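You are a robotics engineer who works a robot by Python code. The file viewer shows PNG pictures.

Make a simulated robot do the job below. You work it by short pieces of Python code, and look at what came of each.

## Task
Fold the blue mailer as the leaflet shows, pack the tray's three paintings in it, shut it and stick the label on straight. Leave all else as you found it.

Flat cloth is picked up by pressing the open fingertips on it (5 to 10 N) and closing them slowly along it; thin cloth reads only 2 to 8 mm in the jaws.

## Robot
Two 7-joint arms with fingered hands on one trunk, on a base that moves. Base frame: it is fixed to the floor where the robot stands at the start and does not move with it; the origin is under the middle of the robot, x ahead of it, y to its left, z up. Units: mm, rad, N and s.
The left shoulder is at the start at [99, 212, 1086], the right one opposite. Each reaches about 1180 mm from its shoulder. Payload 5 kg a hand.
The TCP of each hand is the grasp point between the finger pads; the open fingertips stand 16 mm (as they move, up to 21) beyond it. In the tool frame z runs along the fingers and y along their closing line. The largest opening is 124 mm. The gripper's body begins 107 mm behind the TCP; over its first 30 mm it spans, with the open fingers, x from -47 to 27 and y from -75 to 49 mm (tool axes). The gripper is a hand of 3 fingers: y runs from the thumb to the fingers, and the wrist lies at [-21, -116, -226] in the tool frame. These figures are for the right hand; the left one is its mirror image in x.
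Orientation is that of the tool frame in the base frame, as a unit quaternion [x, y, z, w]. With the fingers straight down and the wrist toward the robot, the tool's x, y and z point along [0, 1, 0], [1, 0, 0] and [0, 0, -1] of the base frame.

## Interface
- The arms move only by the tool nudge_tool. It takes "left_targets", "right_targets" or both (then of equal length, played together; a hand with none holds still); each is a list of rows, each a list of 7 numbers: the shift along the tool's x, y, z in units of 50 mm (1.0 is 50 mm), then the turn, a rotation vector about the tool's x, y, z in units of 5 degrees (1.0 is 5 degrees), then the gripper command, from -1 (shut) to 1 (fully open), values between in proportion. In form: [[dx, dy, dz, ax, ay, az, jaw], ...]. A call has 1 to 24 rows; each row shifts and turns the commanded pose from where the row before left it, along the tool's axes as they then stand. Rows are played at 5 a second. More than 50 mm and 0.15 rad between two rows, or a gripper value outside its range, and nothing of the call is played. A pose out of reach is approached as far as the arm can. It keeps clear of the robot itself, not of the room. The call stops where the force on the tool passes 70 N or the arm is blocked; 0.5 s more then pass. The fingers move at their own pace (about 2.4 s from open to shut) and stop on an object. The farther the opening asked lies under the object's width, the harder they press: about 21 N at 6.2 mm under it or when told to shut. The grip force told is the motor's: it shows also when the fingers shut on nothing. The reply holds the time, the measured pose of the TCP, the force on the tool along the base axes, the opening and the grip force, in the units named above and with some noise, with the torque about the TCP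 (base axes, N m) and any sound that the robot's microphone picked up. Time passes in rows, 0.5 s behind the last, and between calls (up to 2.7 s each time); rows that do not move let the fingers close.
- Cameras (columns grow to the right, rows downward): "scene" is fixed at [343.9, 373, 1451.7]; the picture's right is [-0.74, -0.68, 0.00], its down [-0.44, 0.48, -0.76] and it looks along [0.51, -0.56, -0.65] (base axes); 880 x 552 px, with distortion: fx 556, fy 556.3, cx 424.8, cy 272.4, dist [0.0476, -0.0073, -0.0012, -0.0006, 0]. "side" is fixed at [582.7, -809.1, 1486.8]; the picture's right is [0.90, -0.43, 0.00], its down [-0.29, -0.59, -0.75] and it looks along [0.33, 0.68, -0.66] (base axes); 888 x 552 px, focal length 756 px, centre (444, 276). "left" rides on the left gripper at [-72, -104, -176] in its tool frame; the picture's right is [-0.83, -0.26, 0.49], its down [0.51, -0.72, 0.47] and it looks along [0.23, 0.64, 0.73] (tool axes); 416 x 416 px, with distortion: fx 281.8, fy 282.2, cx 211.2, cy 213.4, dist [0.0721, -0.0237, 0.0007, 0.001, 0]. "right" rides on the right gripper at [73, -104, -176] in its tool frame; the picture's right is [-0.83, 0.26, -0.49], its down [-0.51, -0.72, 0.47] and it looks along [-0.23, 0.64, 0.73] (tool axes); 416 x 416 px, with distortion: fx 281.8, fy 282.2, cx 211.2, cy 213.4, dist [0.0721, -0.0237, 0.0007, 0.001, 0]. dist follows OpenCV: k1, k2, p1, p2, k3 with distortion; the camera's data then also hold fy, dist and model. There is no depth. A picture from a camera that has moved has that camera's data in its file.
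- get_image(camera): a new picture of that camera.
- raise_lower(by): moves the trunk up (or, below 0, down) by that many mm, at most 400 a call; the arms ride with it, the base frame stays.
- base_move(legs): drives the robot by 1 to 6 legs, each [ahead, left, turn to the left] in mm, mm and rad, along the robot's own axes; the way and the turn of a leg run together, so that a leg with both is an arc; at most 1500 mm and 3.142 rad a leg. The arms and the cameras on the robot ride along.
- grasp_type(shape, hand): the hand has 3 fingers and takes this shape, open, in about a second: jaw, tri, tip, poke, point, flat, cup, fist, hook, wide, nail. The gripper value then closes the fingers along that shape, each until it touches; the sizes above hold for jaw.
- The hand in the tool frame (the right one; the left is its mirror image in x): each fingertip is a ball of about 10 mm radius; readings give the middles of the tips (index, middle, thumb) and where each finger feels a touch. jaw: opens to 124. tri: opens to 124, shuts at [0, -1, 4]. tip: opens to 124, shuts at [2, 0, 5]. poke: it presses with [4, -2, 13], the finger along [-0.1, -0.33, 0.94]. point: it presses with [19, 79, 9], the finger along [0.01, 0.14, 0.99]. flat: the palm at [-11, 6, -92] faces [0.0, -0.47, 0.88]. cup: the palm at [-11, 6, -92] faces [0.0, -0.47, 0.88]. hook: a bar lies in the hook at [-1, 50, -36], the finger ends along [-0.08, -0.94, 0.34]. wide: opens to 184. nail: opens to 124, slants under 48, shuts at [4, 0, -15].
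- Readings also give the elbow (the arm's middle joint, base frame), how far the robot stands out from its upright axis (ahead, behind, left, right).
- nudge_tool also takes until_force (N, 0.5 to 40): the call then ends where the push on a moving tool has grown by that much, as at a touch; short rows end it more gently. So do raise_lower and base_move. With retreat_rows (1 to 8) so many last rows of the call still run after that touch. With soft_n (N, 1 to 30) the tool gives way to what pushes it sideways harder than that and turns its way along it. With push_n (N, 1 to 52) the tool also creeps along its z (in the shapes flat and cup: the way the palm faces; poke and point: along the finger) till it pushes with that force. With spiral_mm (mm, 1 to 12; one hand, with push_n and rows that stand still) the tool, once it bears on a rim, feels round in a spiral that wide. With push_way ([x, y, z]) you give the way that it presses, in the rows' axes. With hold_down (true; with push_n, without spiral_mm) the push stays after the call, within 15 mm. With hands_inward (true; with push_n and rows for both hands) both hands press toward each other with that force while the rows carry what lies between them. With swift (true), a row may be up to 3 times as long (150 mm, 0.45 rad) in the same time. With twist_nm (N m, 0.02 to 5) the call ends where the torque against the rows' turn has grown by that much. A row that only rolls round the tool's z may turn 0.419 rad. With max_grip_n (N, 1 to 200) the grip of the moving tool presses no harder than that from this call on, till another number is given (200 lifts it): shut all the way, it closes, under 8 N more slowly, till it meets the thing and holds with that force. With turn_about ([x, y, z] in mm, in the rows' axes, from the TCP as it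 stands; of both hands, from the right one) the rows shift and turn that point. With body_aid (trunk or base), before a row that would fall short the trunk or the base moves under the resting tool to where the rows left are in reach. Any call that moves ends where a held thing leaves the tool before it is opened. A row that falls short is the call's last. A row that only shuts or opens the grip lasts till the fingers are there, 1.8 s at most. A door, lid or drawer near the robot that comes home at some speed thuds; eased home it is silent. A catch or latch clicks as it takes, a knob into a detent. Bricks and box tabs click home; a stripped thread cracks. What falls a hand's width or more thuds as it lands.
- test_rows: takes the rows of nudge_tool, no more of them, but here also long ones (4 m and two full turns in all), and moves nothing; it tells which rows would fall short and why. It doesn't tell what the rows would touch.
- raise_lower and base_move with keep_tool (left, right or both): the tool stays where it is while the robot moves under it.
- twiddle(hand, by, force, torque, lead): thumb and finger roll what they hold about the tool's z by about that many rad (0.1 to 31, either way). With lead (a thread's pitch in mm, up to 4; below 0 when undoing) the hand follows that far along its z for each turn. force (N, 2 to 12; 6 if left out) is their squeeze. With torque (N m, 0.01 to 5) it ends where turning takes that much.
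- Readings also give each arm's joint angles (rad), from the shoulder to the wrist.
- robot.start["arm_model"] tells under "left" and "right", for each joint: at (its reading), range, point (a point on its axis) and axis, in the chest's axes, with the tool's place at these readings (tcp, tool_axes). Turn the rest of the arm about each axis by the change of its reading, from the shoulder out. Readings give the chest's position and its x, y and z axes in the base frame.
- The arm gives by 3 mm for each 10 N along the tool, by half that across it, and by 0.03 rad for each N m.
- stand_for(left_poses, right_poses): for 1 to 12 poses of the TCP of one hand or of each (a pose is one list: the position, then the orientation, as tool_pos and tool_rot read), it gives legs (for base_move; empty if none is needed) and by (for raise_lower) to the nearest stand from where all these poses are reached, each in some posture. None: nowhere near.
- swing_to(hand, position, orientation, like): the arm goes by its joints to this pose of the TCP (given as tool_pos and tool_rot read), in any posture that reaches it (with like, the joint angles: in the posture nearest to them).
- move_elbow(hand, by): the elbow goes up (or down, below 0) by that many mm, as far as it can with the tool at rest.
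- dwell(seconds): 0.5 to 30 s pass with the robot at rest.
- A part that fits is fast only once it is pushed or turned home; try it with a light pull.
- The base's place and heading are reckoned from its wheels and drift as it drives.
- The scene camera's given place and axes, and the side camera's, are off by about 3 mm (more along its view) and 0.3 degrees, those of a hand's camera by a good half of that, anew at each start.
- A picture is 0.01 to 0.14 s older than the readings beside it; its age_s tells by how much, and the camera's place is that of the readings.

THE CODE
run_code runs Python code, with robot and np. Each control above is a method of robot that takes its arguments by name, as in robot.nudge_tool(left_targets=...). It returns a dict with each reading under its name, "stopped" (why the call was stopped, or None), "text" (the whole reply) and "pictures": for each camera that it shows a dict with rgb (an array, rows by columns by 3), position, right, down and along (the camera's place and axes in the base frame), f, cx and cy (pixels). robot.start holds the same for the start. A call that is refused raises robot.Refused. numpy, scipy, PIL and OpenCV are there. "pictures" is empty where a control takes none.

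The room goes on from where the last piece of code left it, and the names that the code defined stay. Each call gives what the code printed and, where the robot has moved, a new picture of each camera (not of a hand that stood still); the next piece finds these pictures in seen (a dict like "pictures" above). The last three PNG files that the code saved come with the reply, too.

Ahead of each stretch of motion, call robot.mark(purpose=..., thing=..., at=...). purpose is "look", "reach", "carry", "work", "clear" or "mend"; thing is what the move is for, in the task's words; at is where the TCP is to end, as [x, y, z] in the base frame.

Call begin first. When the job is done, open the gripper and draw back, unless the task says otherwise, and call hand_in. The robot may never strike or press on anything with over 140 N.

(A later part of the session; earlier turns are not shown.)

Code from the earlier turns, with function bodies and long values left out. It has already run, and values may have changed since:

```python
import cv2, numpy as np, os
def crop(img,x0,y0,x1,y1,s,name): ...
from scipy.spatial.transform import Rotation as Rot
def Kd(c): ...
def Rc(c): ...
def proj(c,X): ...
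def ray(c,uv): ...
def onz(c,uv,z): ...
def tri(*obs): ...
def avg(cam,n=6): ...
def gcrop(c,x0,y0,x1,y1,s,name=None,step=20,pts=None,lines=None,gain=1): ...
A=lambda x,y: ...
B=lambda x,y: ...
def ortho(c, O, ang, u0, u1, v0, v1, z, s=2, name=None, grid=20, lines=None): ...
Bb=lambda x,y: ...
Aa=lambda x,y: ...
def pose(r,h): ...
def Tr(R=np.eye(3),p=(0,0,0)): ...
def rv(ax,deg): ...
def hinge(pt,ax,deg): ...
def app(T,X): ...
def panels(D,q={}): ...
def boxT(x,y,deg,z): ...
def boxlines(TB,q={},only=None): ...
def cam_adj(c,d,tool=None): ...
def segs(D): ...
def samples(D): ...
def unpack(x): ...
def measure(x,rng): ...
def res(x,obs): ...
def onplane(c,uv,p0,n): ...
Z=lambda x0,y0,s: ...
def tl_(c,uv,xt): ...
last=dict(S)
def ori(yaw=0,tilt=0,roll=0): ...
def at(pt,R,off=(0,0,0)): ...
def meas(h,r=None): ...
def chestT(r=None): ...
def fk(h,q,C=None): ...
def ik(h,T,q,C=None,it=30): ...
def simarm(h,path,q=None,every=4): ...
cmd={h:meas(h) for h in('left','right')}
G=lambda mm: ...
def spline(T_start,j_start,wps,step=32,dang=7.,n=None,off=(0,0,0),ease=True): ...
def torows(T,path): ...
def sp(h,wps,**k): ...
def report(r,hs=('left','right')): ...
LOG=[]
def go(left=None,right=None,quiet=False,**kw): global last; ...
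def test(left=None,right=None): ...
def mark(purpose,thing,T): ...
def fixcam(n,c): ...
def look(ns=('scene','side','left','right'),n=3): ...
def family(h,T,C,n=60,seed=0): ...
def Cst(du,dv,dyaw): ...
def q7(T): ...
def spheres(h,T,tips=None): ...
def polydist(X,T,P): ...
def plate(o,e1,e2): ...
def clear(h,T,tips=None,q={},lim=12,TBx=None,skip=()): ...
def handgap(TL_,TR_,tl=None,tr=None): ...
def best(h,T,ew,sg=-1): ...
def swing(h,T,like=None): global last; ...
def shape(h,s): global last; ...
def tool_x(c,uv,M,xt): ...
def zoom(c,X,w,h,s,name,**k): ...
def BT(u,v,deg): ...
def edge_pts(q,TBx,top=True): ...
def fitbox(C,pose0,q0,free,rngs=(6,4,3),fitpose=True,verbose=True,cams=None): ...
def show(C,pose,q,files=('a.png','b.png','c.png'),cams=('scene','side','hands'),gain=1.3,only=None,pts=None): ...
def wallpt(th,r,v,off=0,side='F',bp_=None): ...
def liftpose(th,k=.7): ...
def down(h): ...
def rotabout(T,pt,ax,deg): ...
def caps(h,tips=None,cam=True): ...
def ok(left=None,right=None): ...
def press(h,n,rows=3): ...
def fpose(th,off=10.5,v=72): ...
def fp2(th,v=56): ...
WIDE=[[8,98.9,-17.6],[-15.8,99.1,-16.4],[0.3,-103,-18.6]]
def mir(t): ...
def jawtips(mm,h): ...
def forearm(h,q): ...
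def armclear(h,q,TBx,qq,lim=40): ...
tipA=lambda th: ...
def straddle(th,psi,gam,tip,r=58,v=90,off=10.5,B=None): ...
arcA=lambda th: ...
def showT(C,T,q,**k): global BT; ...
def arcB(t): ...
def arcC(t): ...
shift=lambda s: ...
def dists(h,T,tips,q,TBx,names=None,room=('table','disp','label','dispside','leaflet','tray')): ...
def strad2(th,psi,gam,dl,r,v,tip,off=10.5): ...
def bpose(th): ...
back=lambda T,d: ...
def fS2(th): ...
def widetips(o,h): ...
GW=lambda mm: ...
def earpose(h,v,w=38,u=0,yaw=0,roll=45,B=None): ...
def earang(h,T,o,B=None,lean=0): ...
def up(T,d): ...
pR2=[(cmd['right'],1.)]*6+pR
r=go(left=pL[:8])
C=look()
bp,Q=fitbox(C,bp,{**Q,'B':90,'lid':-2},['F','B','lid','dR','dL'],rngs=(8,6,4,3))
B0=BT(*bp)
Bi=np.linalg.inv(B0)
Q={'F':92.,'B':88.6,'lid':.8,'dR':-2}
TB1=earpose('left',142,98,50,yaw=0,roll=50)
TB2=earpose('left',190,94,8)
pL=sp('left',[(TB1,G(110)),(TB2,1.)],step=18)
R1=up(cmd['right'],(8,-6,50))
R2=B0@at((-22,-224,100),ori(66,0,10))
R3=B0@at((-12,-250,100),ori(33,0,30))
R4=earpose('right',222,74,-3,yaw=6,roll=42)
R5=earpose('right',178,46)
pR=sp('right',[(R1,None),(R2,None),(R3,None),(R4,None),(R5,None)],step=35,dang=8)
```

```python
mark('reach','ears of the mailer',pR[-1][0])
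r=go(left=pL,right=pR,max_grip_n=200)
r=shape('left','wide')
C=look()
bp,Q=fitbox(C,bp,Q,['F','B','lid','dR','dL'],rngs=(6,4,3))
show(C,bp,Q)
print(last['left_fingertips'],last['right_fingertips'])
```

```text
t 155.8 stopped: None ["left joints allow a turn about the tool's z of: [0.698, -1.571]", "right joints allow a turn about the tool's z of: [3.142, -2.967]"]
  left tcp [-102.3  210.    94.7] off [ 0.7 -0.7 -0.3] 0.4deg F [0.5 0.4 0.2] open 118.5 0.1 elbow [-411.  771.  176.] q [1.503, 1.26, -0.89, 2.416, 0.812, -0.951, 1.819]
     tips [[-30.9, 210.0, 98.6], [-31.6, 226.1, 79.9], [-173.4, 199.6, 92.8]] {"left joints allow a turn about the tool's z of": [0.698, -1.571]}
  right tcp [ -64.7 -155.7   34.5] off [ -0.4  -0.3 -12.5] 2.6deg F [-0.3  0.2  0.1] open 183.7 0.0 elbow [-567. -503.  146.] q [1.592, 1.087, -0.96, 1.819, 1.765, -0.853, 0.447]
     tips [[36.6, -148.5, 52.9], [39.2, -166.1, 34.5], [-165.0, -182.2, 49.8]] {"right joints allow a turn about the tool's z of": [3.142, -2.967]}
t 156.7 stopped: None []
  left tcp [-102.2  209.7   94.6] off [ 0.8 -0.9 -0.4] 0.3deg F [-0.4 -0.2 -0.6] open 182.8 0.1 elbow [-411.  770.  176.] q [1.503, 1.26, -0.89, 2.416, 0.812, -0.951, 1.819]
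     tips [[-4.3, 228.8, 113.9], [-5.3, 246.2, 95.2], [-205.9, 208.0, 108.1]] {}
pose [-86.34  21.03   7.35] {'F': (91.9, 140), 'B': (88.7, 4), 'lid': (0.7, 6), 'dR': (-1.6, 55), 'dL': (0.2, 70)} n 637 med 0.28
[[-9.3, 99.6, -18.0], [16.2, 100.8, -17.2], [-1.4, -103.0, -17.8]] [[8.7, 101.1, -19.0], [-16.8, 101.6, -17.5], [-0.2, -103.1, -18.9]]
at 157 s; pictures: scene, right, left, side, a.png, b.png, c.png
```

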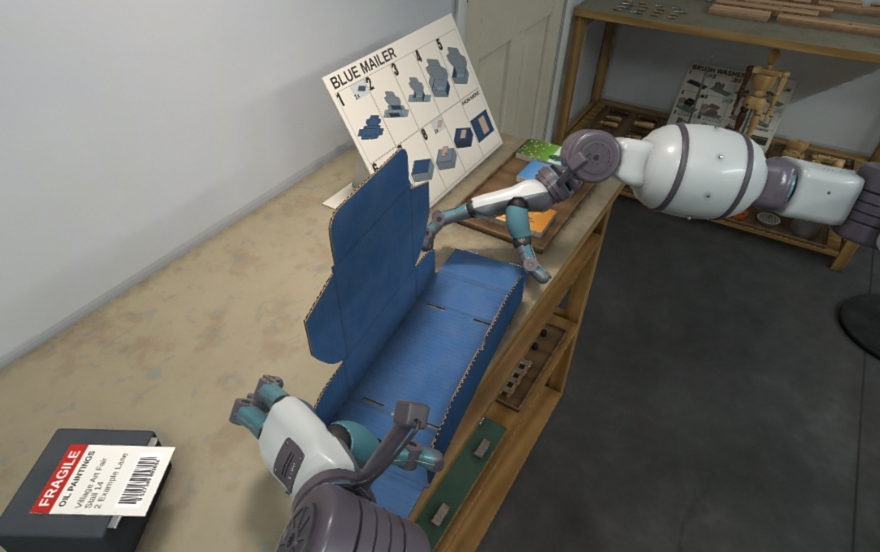

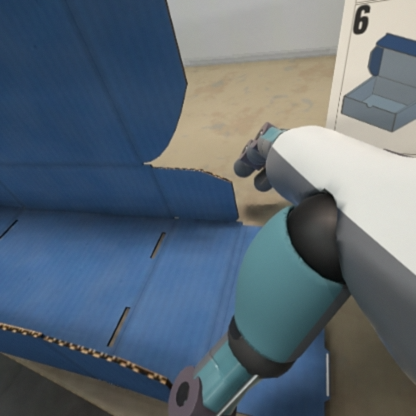

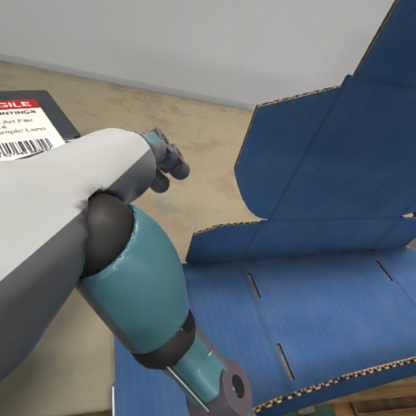

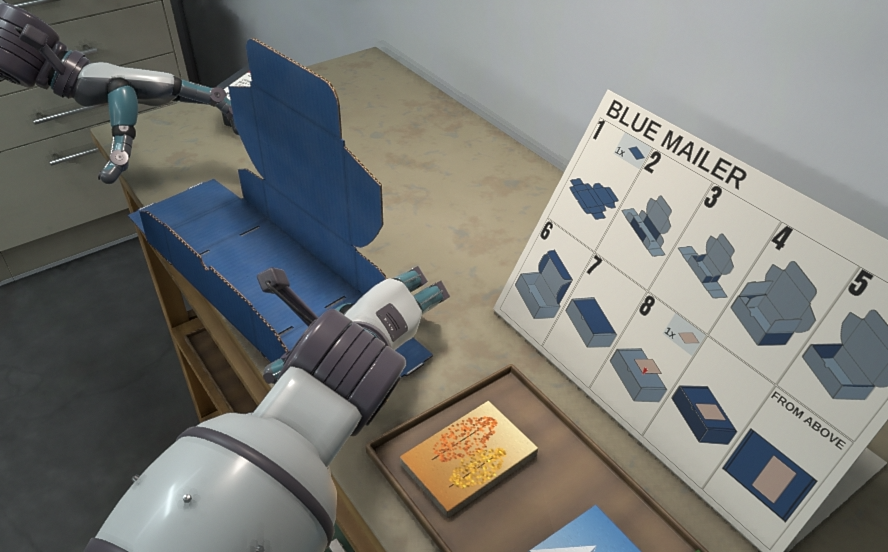

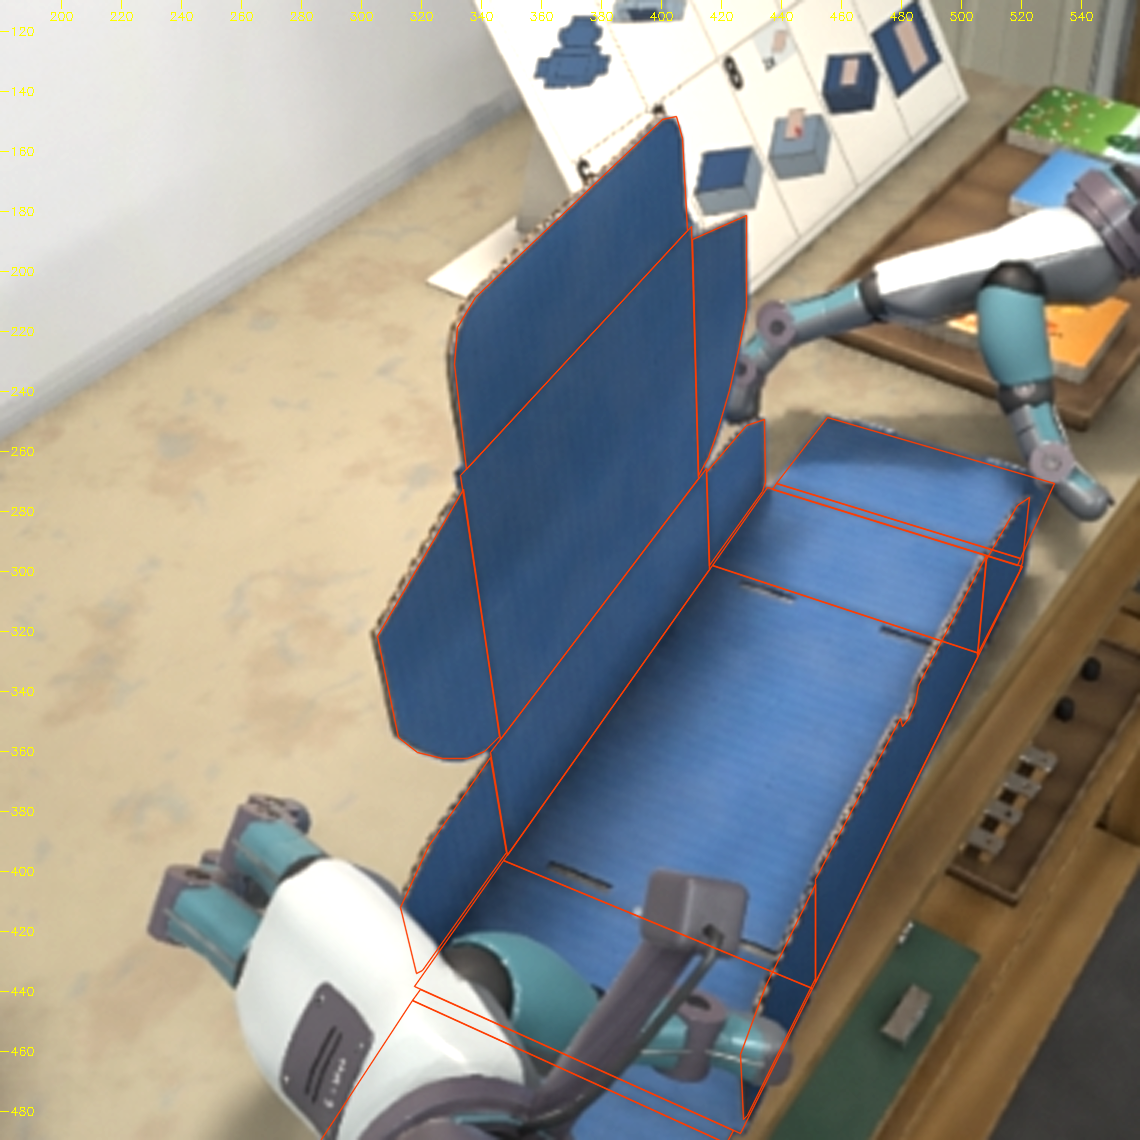

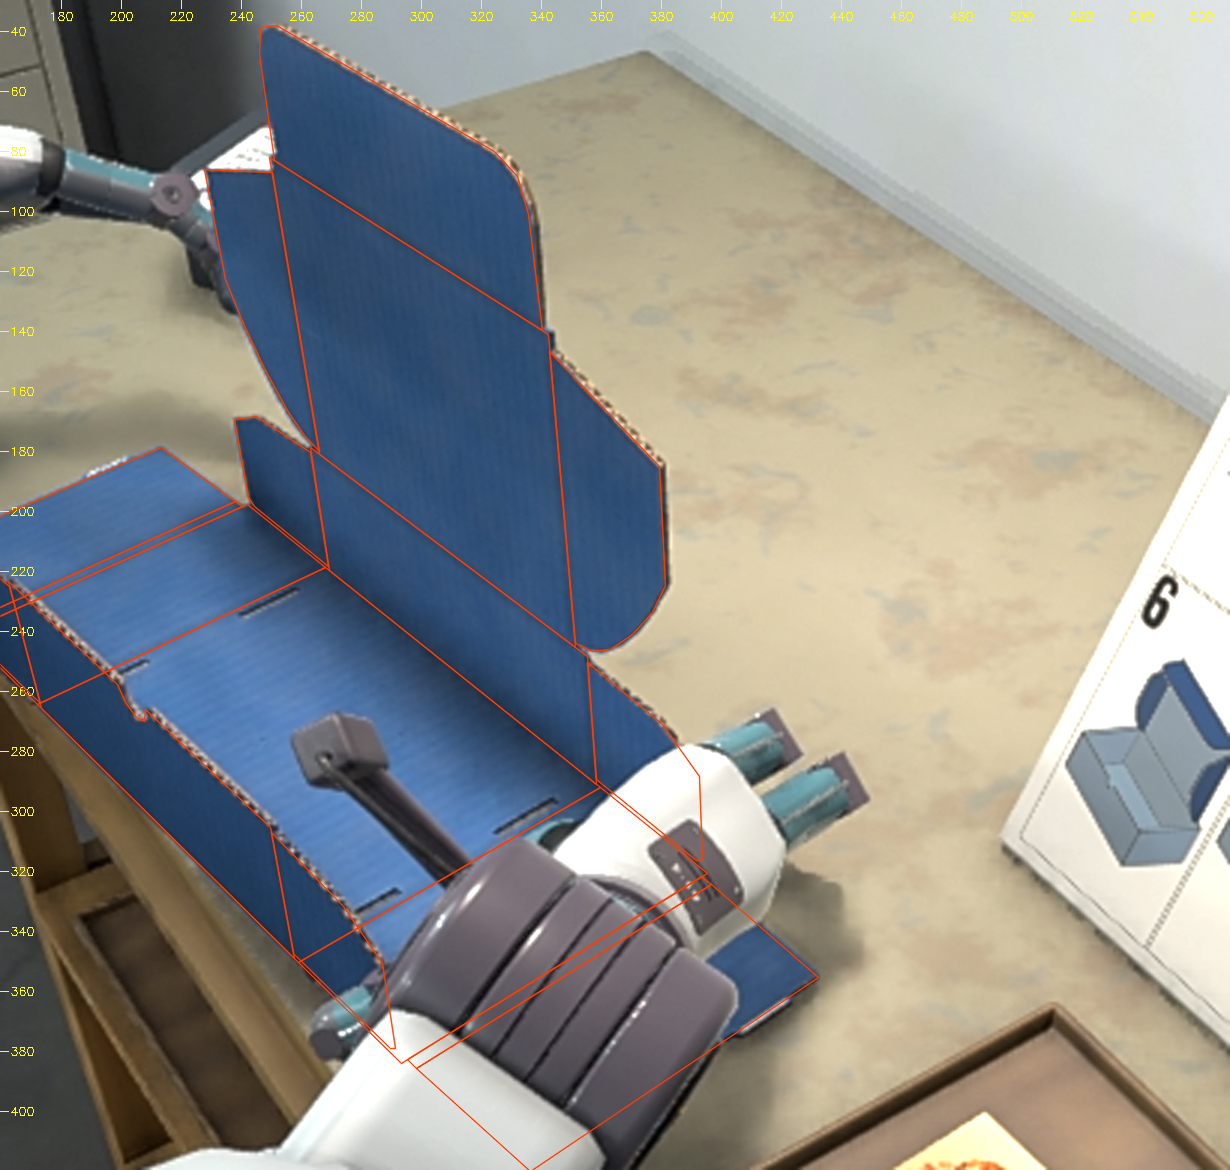

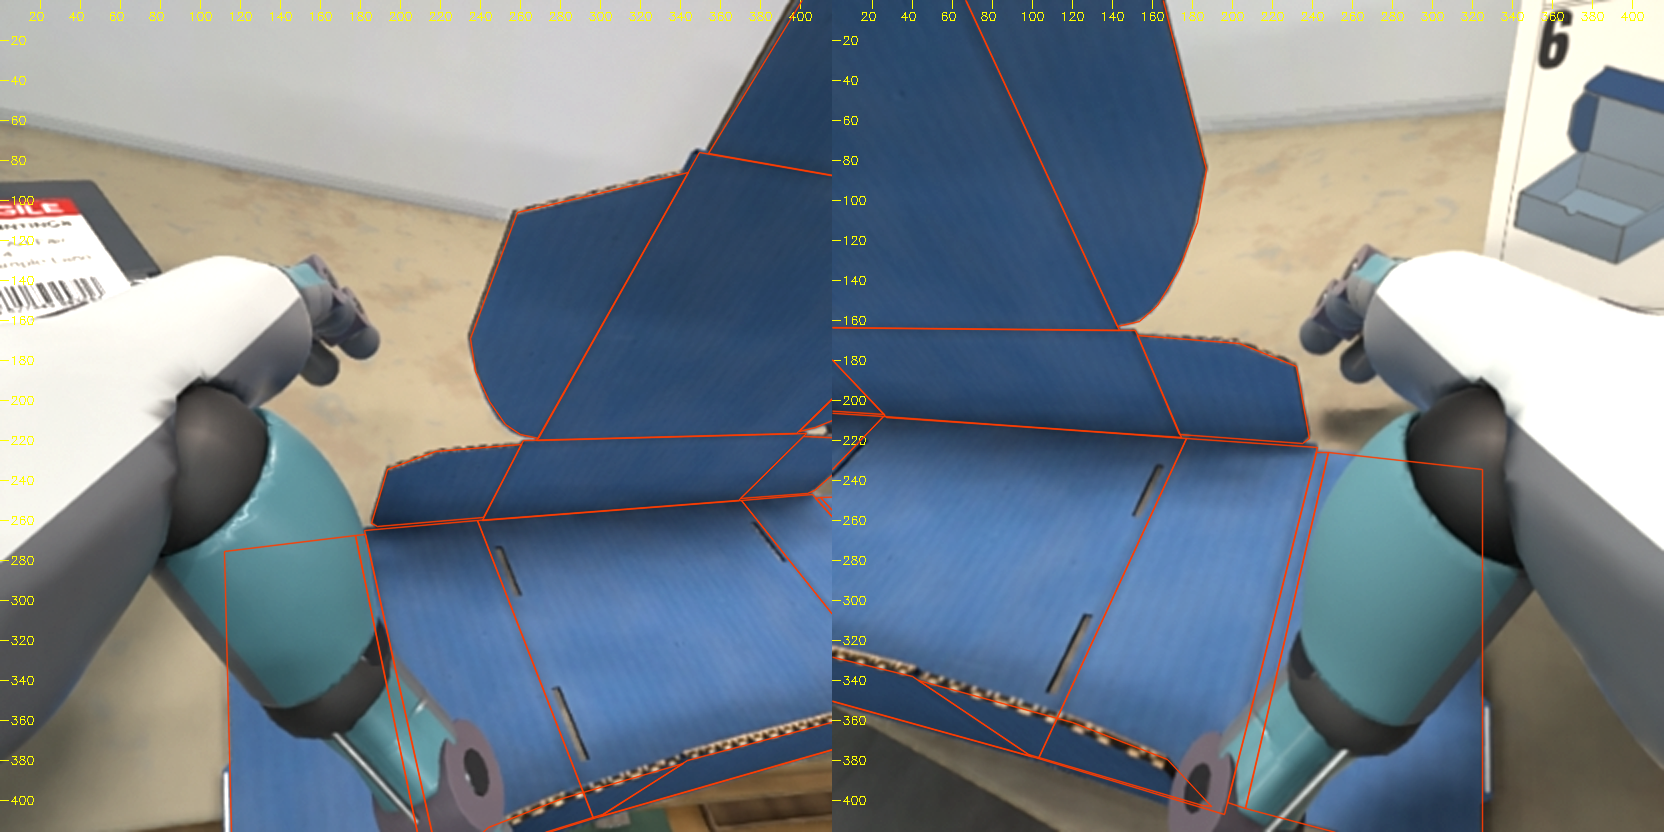

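```python
def measavg(h,n=8):
    Ms=[meas(h,robot.get_image(camera='scene')) for _ in range(n)]
    return Tr(Rot.from_matrix([M[:3,:3] for M in Ms]).mean().as_matrix(),np.mean([M[:3,3] for M in Ms],0)),np.std([M[:3,3] for M in Ms],0)
try:
    for h in('left','right'):
        M,s=measavg(h);print(h,M[:3,3].round(1),s.round(2),(M[:3,3]-cmd[h][:3,3]).round(1),np.degrees(Rot.from_matrix(M[:3,:3]@cmd[h][:3,:3].T).as_rotvec()).round(2))
except Exception as e: print('ERR',e)
```

```text
ERR 'left_tool_rot'
at 157 s; pictures: none, as the robot has not moved
```

```python
def sync(h,n=2):
    Ms=[meas(h,r) for r in LOG[-n:]]
    cmd[h]=Tr(Rot.from_matrix([M[:3,:3] for M in Ms]).mean().as_matrix(),np.mean([M[:3,3] for M in Ms],0));return [M[:3,3].round(1) for M in Ms]
print(sync('right'));print(cmd['left'][:3,3],meas('left')[:3,3])
B0=BT(*bp);Bi=np.linalg.inv(B0)
EW=[(165,176,0,40),(158,160,0,39),(159,140,0,38),(160,120,0,38),(160,100,0,38),(157,80,1,38),(152,64,2,38),(144,54,3,38),(134,52,4,38),(122,52,5,38),(110,52,5,38),(99,52,5,38),(91,52,5,38),(87,52,5,38)]
PE={}
for h in('left','right'):
    T1=earpose(h,167,41)
    p=sp(h,[(earpose(h,178,62 if h=='left' else 38,0),1.),(T1,GW(176))],n=5,ease=False) if h=='left' else sp(h,[(T1,GW(176))],n=5,ease=False)
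    ew=np.array(EW,float);s=np.r_[0,np.cumsum([2,2,2,2,2,1.5,1.5,1,1,1,1,1,1])]
    for x in np.arange(0,s[-1]+.01,1.):
        v,o,y,w=[np.interp(x,s,ew[:,k]) for k in range(4)];p.append((earpose(h,v,w,yaw=-y),GW(o)))
    PE[h]=p
for h in('left','right'):
    for i,(T,j) in enumerate(PE[h]):
        o=(j+1)*92;a=earang(h,T,o);n=h[0].upper()
        q={**Q,'eB'+n:max(0,a[0][0],a[1][0]),'eF'+n:max(0,a[2][0])}
        if h=='left' or i<6: print(h,i,app(Bi,T[:3,3]).round(),round(o),a,clear(h,T,widetips(o,h),q,TBx=B0,lim=8))
print(handgap(PE['left'][-1][0],PE['right'][-1][0],widetips(52,'left'),widetips(52,'right')))
```

```text
[array([ -64.7, -155.7,   34.5]), array([ -64.6, -155.7,   34.4])]
[-103.00325583  210.64480291   95.        ] [-102.21612735  209.73943383   94.6       ]
left 0 [  4. 187.  83.] 184 [(-10, 91, 101), (-9, 107, 84), (-7, 96, 97)] {}
left 1 [  1. 183.  72.] 184 [(-9, 87, 91), (-8, 102, 73), (-9, 93, 86)] {}
left 2 [ -0. 178.  62.] 184 [(-8, 82, 80), (-7, 97, 62), (-10, 89, 75)] {}
left 3 [ -0. 173.  51.] 180 [(-7, 74, 68), (-6, 90, 50), (-10, 82, 63)] {}
left 4 [  0. 167.  41.] 176 [(-7, 67, 56), (-6, 83, 38), (-9, 74, 51)] {'eFL': ('t3', 6.7), 'eBL': ('i3', 3.0)}
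left 5 [  0. 165.  40.] 176 [(-7, 65, 55), (-6, 81, 37), (-9, 72, 50)] {'eFL': ('t3', 5.7), 'eBL': ('i3', 1.9)}
left 6 [  0. 162.  40.] 168 [(-5, 58, 52), (-4, 74, 34), (-7, 65, 47)] {'eFL': ('t3', -0.4), 'eBL': ('i3', -4.0)}
left 7 [  0. 158.  39.] 160 [(-1, 51, 49), (-1, 67, 31), (-3, 58, 44)] {'eFL': ('t3', -6.1), 'eBL': ('i2', -6.1)}
left 8 [  0. 158.  38.] 150 [(4, 48, 46), (3, 65, 28), (2, 55, 41)] {'eFL': ('t2', -9.1), 'eBL': ('i2', -7.6)}
left 9 [  0. 159.  38.] 140 [(10, 46, 43), (7, 63, 25), (7, 53, 38)] {'eFL': ('t2', -9.9), 'eBL': ('i2', -5.6)}
left 10 [  0. 159.  38.] 130 [(16, 44, 42), (11, 62, 24), (13, 52, 37)] {'eFL': ('t2', -7.2), 'eBL': ('i2', -3.4)}
left 11 [  0. 160.  38.] 120 [(22, 44, 41), (16, 62, 23), (19, 52, 36)] {'eFL': ('t2', -3.4), 'eBL': ('i3', -1.7)}
left 12 [  0. 160.  38.] 110 [(28, 45, 41), (20, 63, 23), (24, 53, 36)] {'eFL': ('t3', -1.2), 'eBL': ('i3', -1.5)}
left 13 [  0. 160.  38.] 100 [(33, 47, 41), (24, 64, 23), (29, 54, 36)] {'eFL': ('t3', -1.1), 'eBL': ('i3', -1.7)}
left 14 [  0. 158.  38.] 90 [(38, 48, 41), (29, 64, 23), (34, 54, 36)] {'eFL': ('t3', -1.7), 'eBL': ('i3', -2.1)}
left 15 [  0. 157.  38.] 80 [(44, 49, 41), (33, 65, 23), (40, 55, 36)] {'eFL': ('t3', -1.3), 'eBL': ('i3', -1.4)}
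left 16 [  0. 154.  38.] 69 [(50, 50, 41), (39, 65, 23), (47, 54, 36)] {'eFL': ('t3', -1.2), 'eBL': ('i3', -1.8)}
left 17 [  0. 149.  38.] 61 [(57, 50, 41), (44, 64, 23), (53, 53, 36)] {'eFL': ('t3', -2.1), 'eBL': ('i3', -1.4)}
left 18 [  0. 144.  38.] 54 [(64, 49, 41), (49, 62, 23), (61, 52, 36)] {'eFL': ('t3', -1.5), 'eBL': ('i3', -1.2)}
left 19 [  0. 134.  38.] 52 [(75, 44, 41), (57, 56, 23), (72, 46, 36)] {'eFL': ('t3', -2.4), 'eBL': ('i3', -1.2)}
left 20 [  0. 122.  38.] 52 [(90, 40, 41), (69, 49, 23), (89, 41, 36)] {'eFL': ('t3', -2.3), 'eBL': ('i3', -1.2)}
left 21 [  0. 110.  38.] 52 [(108, 39, 41), (83, 43, 23), (106, 40, 36)] {'eFL': ('t3', -2.6), 'eBL': ('i3', -0.5)}
left 22 [ 0. 99. 38.] 52 [(122, 41, 41), (98, 40, 23), (120, 41, 36)] {'eFL': ('t3', -3.1), 'eBL': ('i3', -0.6)}
left 23 [ 0. 91. 38.] 52 [(131, 44, 41), (109, 40, 23), (129, 44, 36)] {'eFL': ('t3', -3.2), 'eBL': ('i3', -0.3)}
left 24 [ 0. 87. 38.] 52 [(135, 46, 41), (115, 41, 23), (133, 46, 36)] {'eFL': ('t3', -3.1), 'eBL': ('i3', -0.0)}
right 0 [  -1. -176.   35.] 182 [(-8, 78, 51), (-6, 94, 34), (-11, 86, 49)] {'eBR': ('i3', 5.8)}
right 1 [  -1. -174.   36.] 181 [(-8, 75, 53), (-6, 91, 35), (-10, 83, 50)] {'eBR': ('i3', 4.7)}
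right 2 [  -0. -171.   38.] 179 [(-7, 72, 54), (-6, 88, 36), (-10, 80, 50)] {'eBR': ('i3', 4.1)}
right 3 [  -0. -169.   39.] 178 [(-7, 70, 55), (-6, 86, 37), (-10, 77, 51)] {'eBR': ('i3', 3.5)}
right 4 [   0. -167.   41.] 176 [(-7, 67, 56), (-6, 83, 38), (-9, 74, 51)] {'eFR': ('t3', 6.7), 'eBR': ('i3', 3.0)}
right 5 [   0. -165.   40.] 176 [(-7, 65, 55), (-6, 81, 37), (-9, 72, 50)] {'eFR': ('t3', 5.7), 'eBR': ('i3', 1.9)}
('t3', 't3', 139)
at 157 s; pictures: none, as the robot has not moved
```

```python
mark('work','four ears of the mailer',PE['left'][-1][0])
r=go(left=PE['left'][:19],right=PE['right'][:19])
C=look()
E4=['eFL','eBL','eFR','eBR']
Q1={**Q,'eFL':60,'eBL':62,'eFR':60,'eBR':62}
bp1,Q1=fitbox(C,bp,Q1,['F','B','lid'],rngs=(6,4,3))
show(C,bp1,Q1)
print(last['left_fingertips'],last['right_fingertips'])
```

```text
t 162.7 stopped: None ["left joints allow a turn about the tool's z of: [6.283, -1.396]", "right joints allow a turn about the tool's z of: [2.618, -3.316]"]
  left tcp [-106.   164.3   40.4] off [-1.3  0.5  1.4] 0.4deg F [-0.7  4.3  3.6] open 105.5 5.0 elbow [-381.  735.  120.] q [1.44, 1.114, -0.955, 2.417, 0.576, -1.066, 1.937]
     tips [[-46.9, 163.9, 41.8], [-44.0, 183.5, 27.5], [-165.5, 151.4, 38.3]] {'left_touch': [[-6.4, 50.9, 9.4], [18.7, 57.8, 7.6], [2.6, -53.8, 9.2]], "left joints allow a turn about the tool's z of": [6.283, -1.396]}
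  right tcp [ -67.4 -125.    43.1] off [ 0.5 -3.2  4.1] 0.6deg F [ 1.3 -7.6  6.9] open 97.8 4.9 elbow [-563. -503.  145.] q [1.604, 1.094, -0.991, 1.899, 1.669, -0.764, 0.613]
     tips [[-13.3, -112.2, 45.0], [-4.6, -128.7, 28.2], [-123.5, -127.5, 39.6]] {'right_touch': [[6.3, 48.0, 9.9], [-17.8, 55.1, 8.7], [-2.8, -49.5, 8.7]], "right joints allow a turn about the tool's z of": [2.618, -3.316]}
pose [-83.25  23.7    7.43] {'F': (76.1, 68), 'B': (89.8, 10), 'lid': (0.7, 0)} n 266 med 0.5
[[-8.5, 58.2, 6.6], [14.9, 64.4, 3.5], [-0.3, -60.8, 3.1]] [[7.4, 54.9, 5.1], [-16.6, 62.3, 5.1], [-1.1, -56.1, 3.3]]
at 163 s; pictures: scene, right, left, side, a.png, b.png, c.png
```

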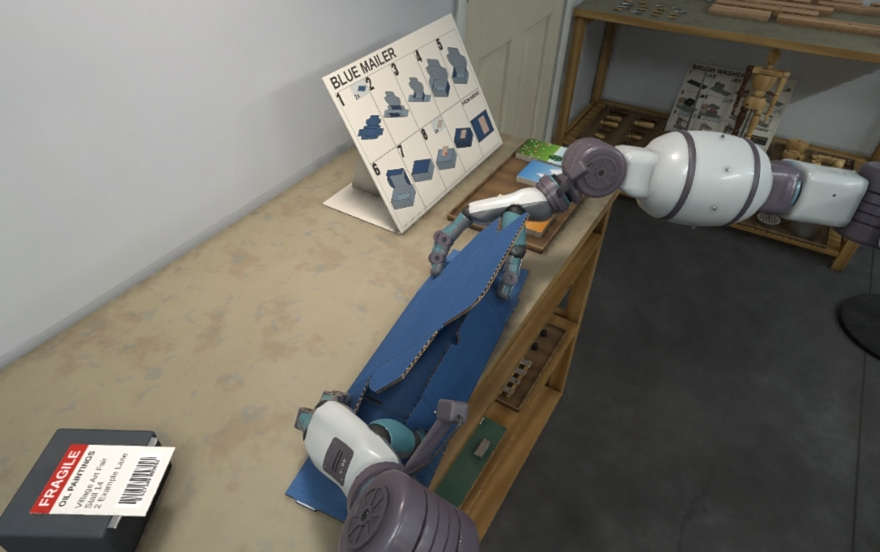

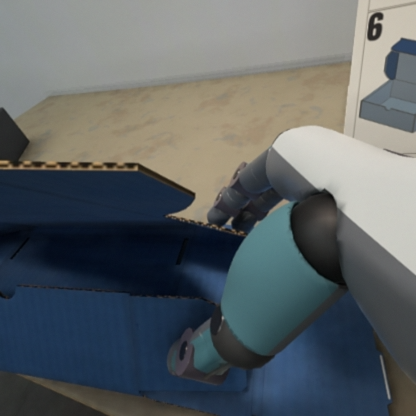

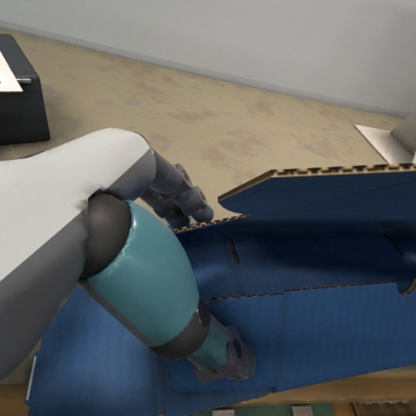

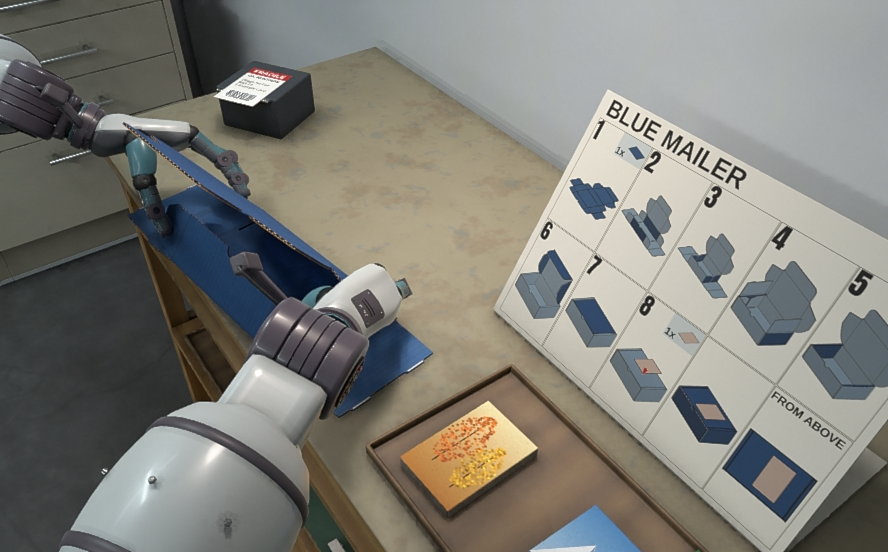

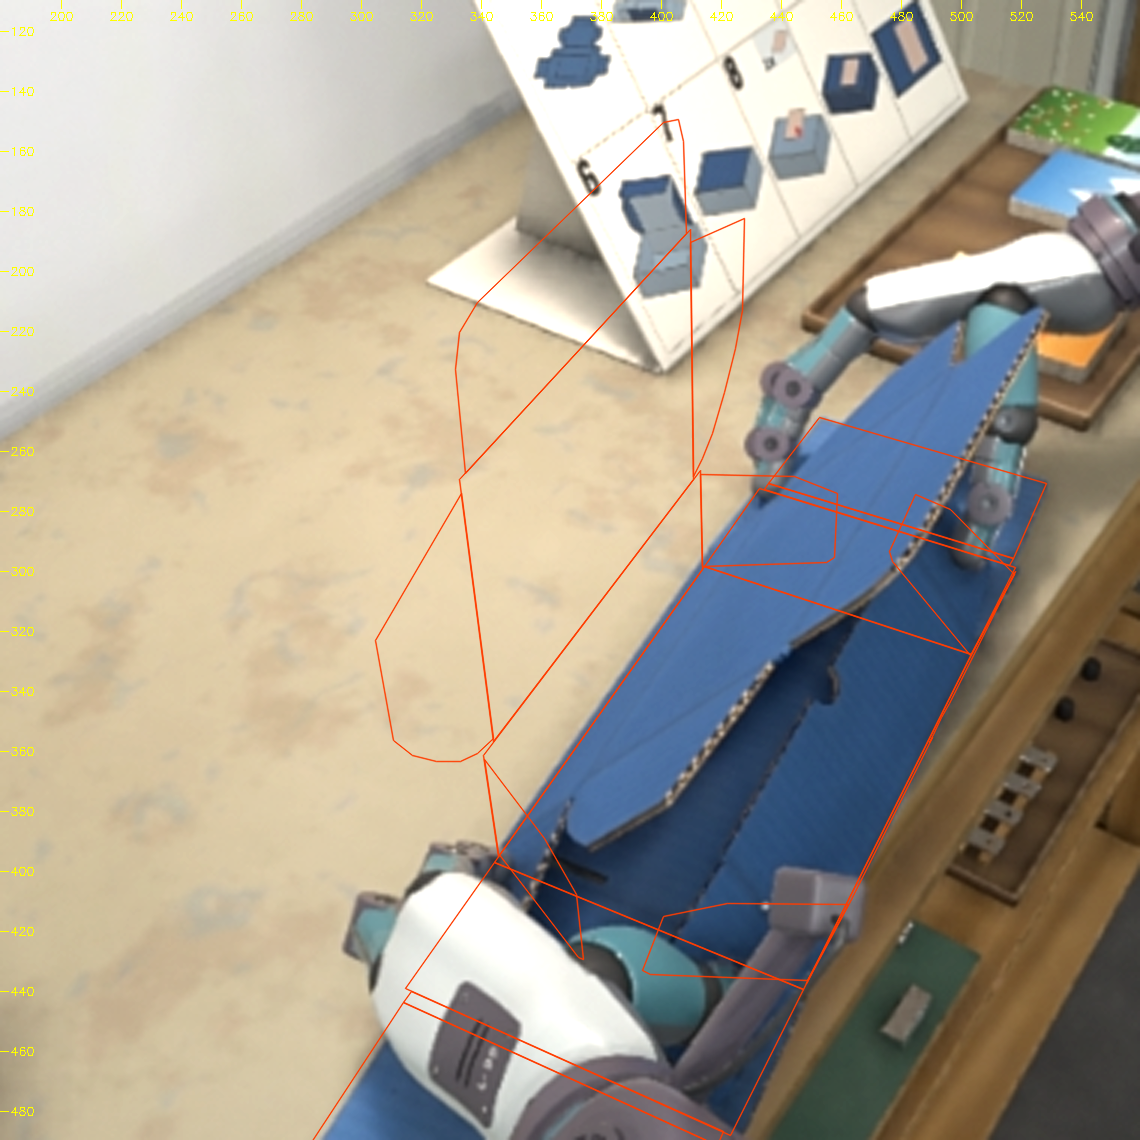

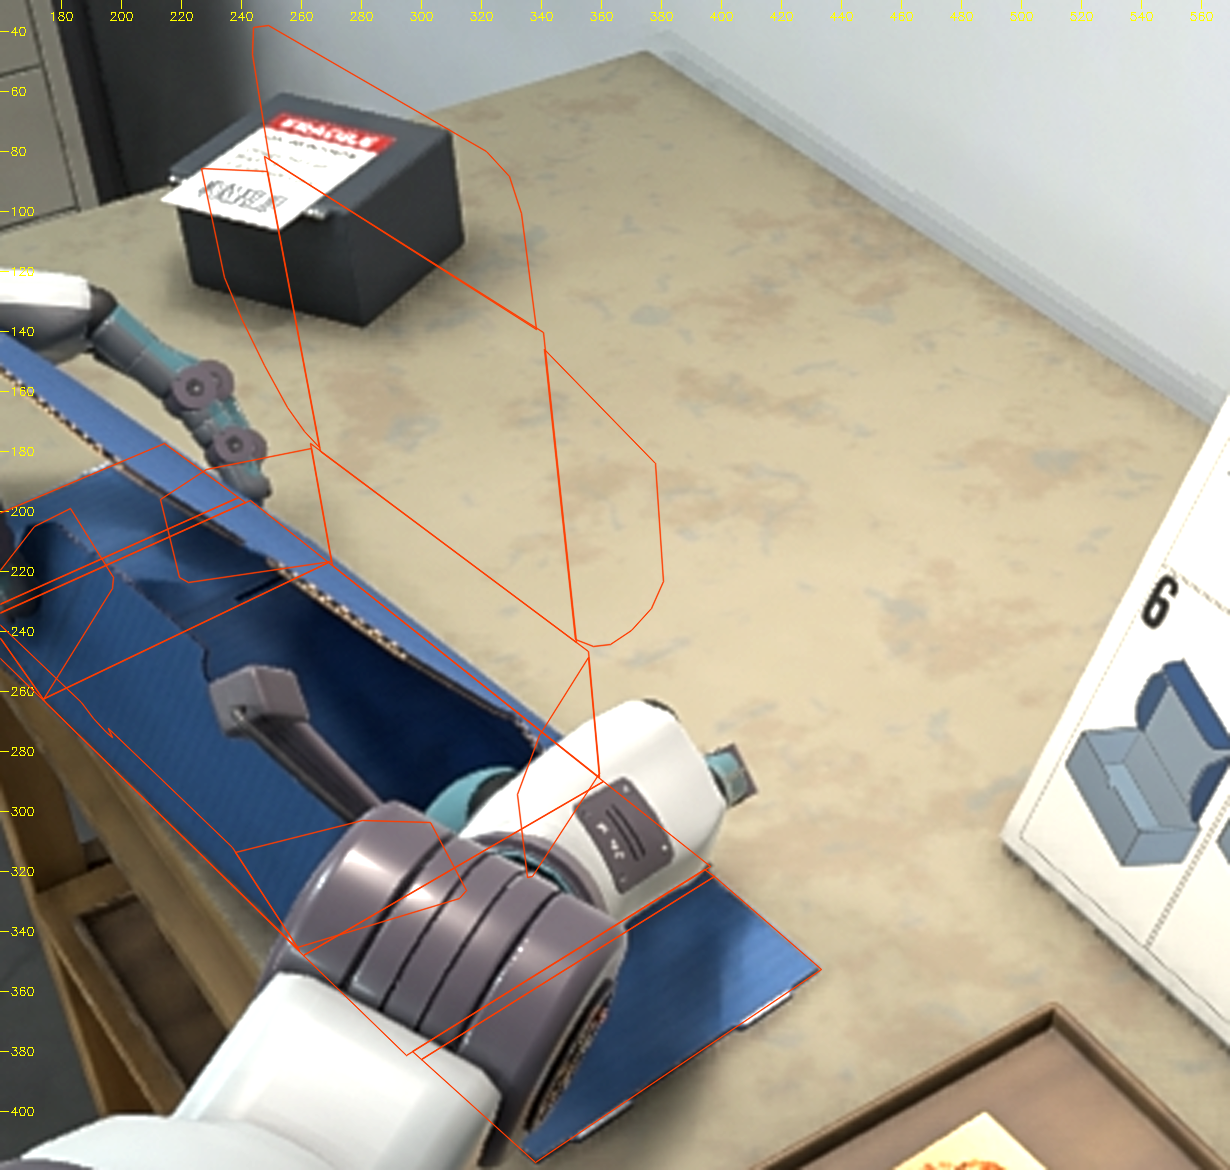

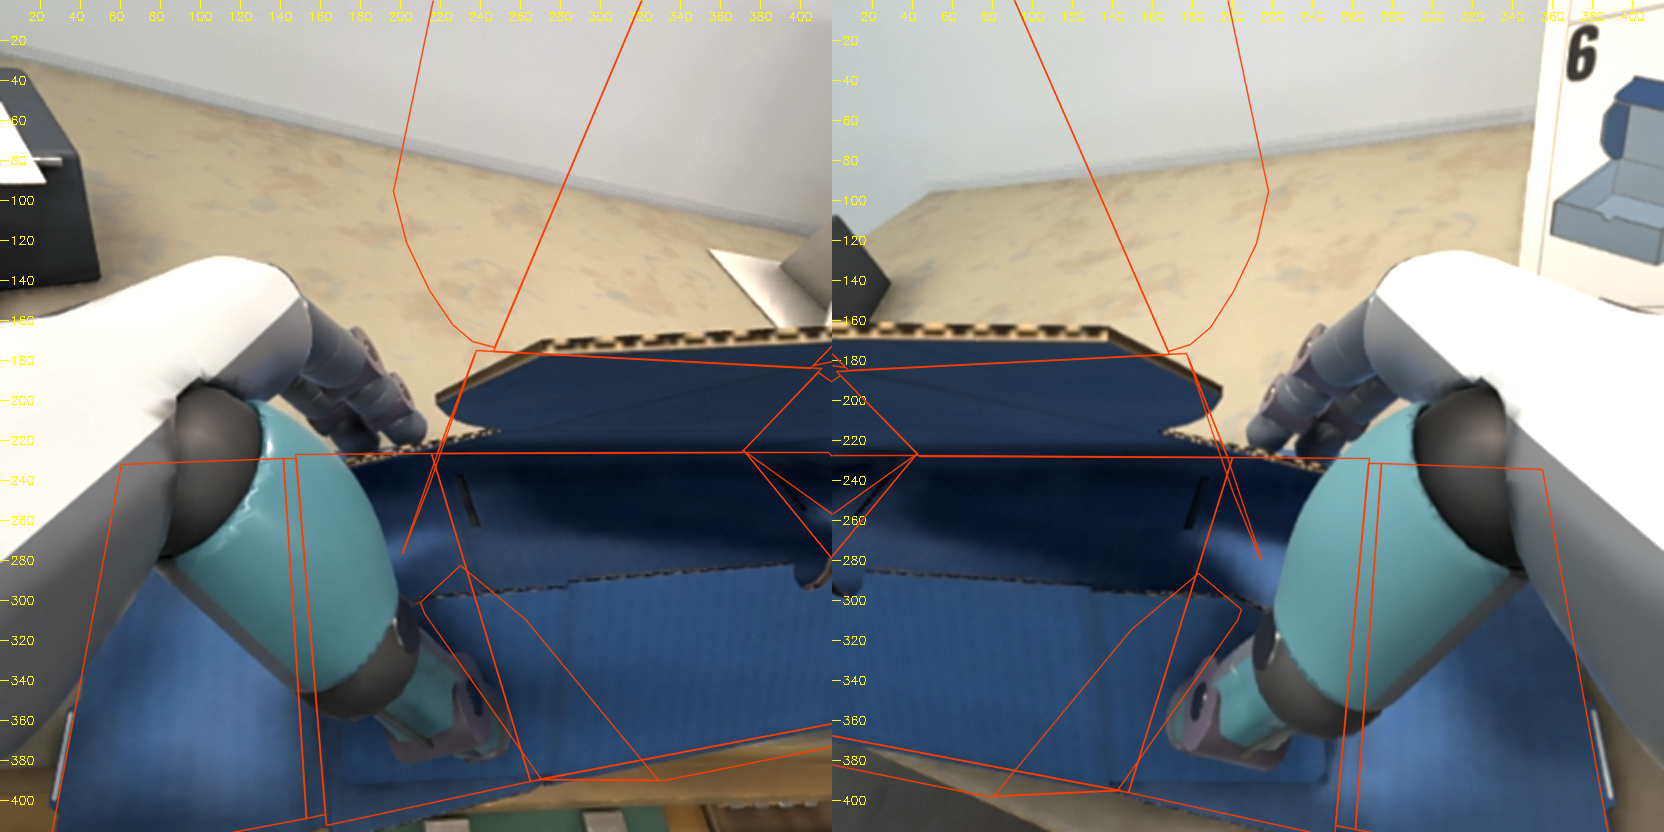

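```python
Cj=look(n=1)
mark('mend','ears of the mailer',earpose('left',165,38))
pp={h:sp(h,[(earpose(h,150,42,yaw=-2),None),(earpose(h,163,40),None)],n=8) for h in('left','right')}
pp={h:[(T,GW(172)) for T,j in p] for h,p in pp.items()}
r=go(left=pp['left'],right=pp['right'])
C=look()
bp1,Q1=fitbox(C,bp,{**Q,'F':95,'B':92},['F','B','lid']+E4,rngs=(10,6,4,3))
show(C,bp1,Q1)
print(last['left_fingertips'],last['right_fingertips'])
```

```text
t 164.8 stopped: None ["left joints allow a turn about the tool's z of: [0.873, -1.571]", "right joints allow a turn about the tool's z of: [2.793, -3.142]"]
  left tcp [-106.9  180.    41.3] off [ 0.3 -2.7  0.3] 0.3deg F [ 0.5 -0.1  0.1] open 171.4 0.1 elbow [-397.  751.  137.] q [1.431, 1.175, -0.942, 2.41, 0.639, -0.974, 1.881]
     tips [[-13.1, 194.9, 57.1], [-14.9, 213.0, 38.9], [-204.1, 177.7, 53.4]] {'left_touch': [None, None, [2.7, -66.6, -22.2]], "left joints allow a turn about the tool's z of": [0.873, -1.571]}
  right tcp [ -66.  -139.1   42.1] off [-0.5  1.5  1.1] 0.3deg F [-0.8 -0.3 -0.2] open 172.4 0.1 elbow [-567. -500.  140.] q [1.588, 1.089, -0.963, 1.847, 1.772, -0.806, 0.476]
     tips [[28.0, -129.7, 58.1], [32.9, -146.9, 40.6], [-160.6, -161.3, 52.1]] {"right joints allow a turn about the tool's z of": [2.793, -3.142]}
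pose [-85.41  24.57   7.6 ] {'F': (98.4, 96), 'B': (97.6, 5), 'lid': (-11.9, 20), 'eFL': (-1.7, 24), 'eBL': (2.8, 34), 'eFR': (-1.8, 24), 'eBR': (3.1, 30)} n 395 med 0.41
[[-9.7, 94.9, -13.0], [16.0, 95.5, -13.0], [-1.0, -96.7, -15.9]] [[9.4, 94.5, -12.8], [-15.4, 97.2, -12.9], [0.0, -96.6, -14.5]]
at 165 s; pictures: scene, right, left, side, a.png, b.png, c.png
```

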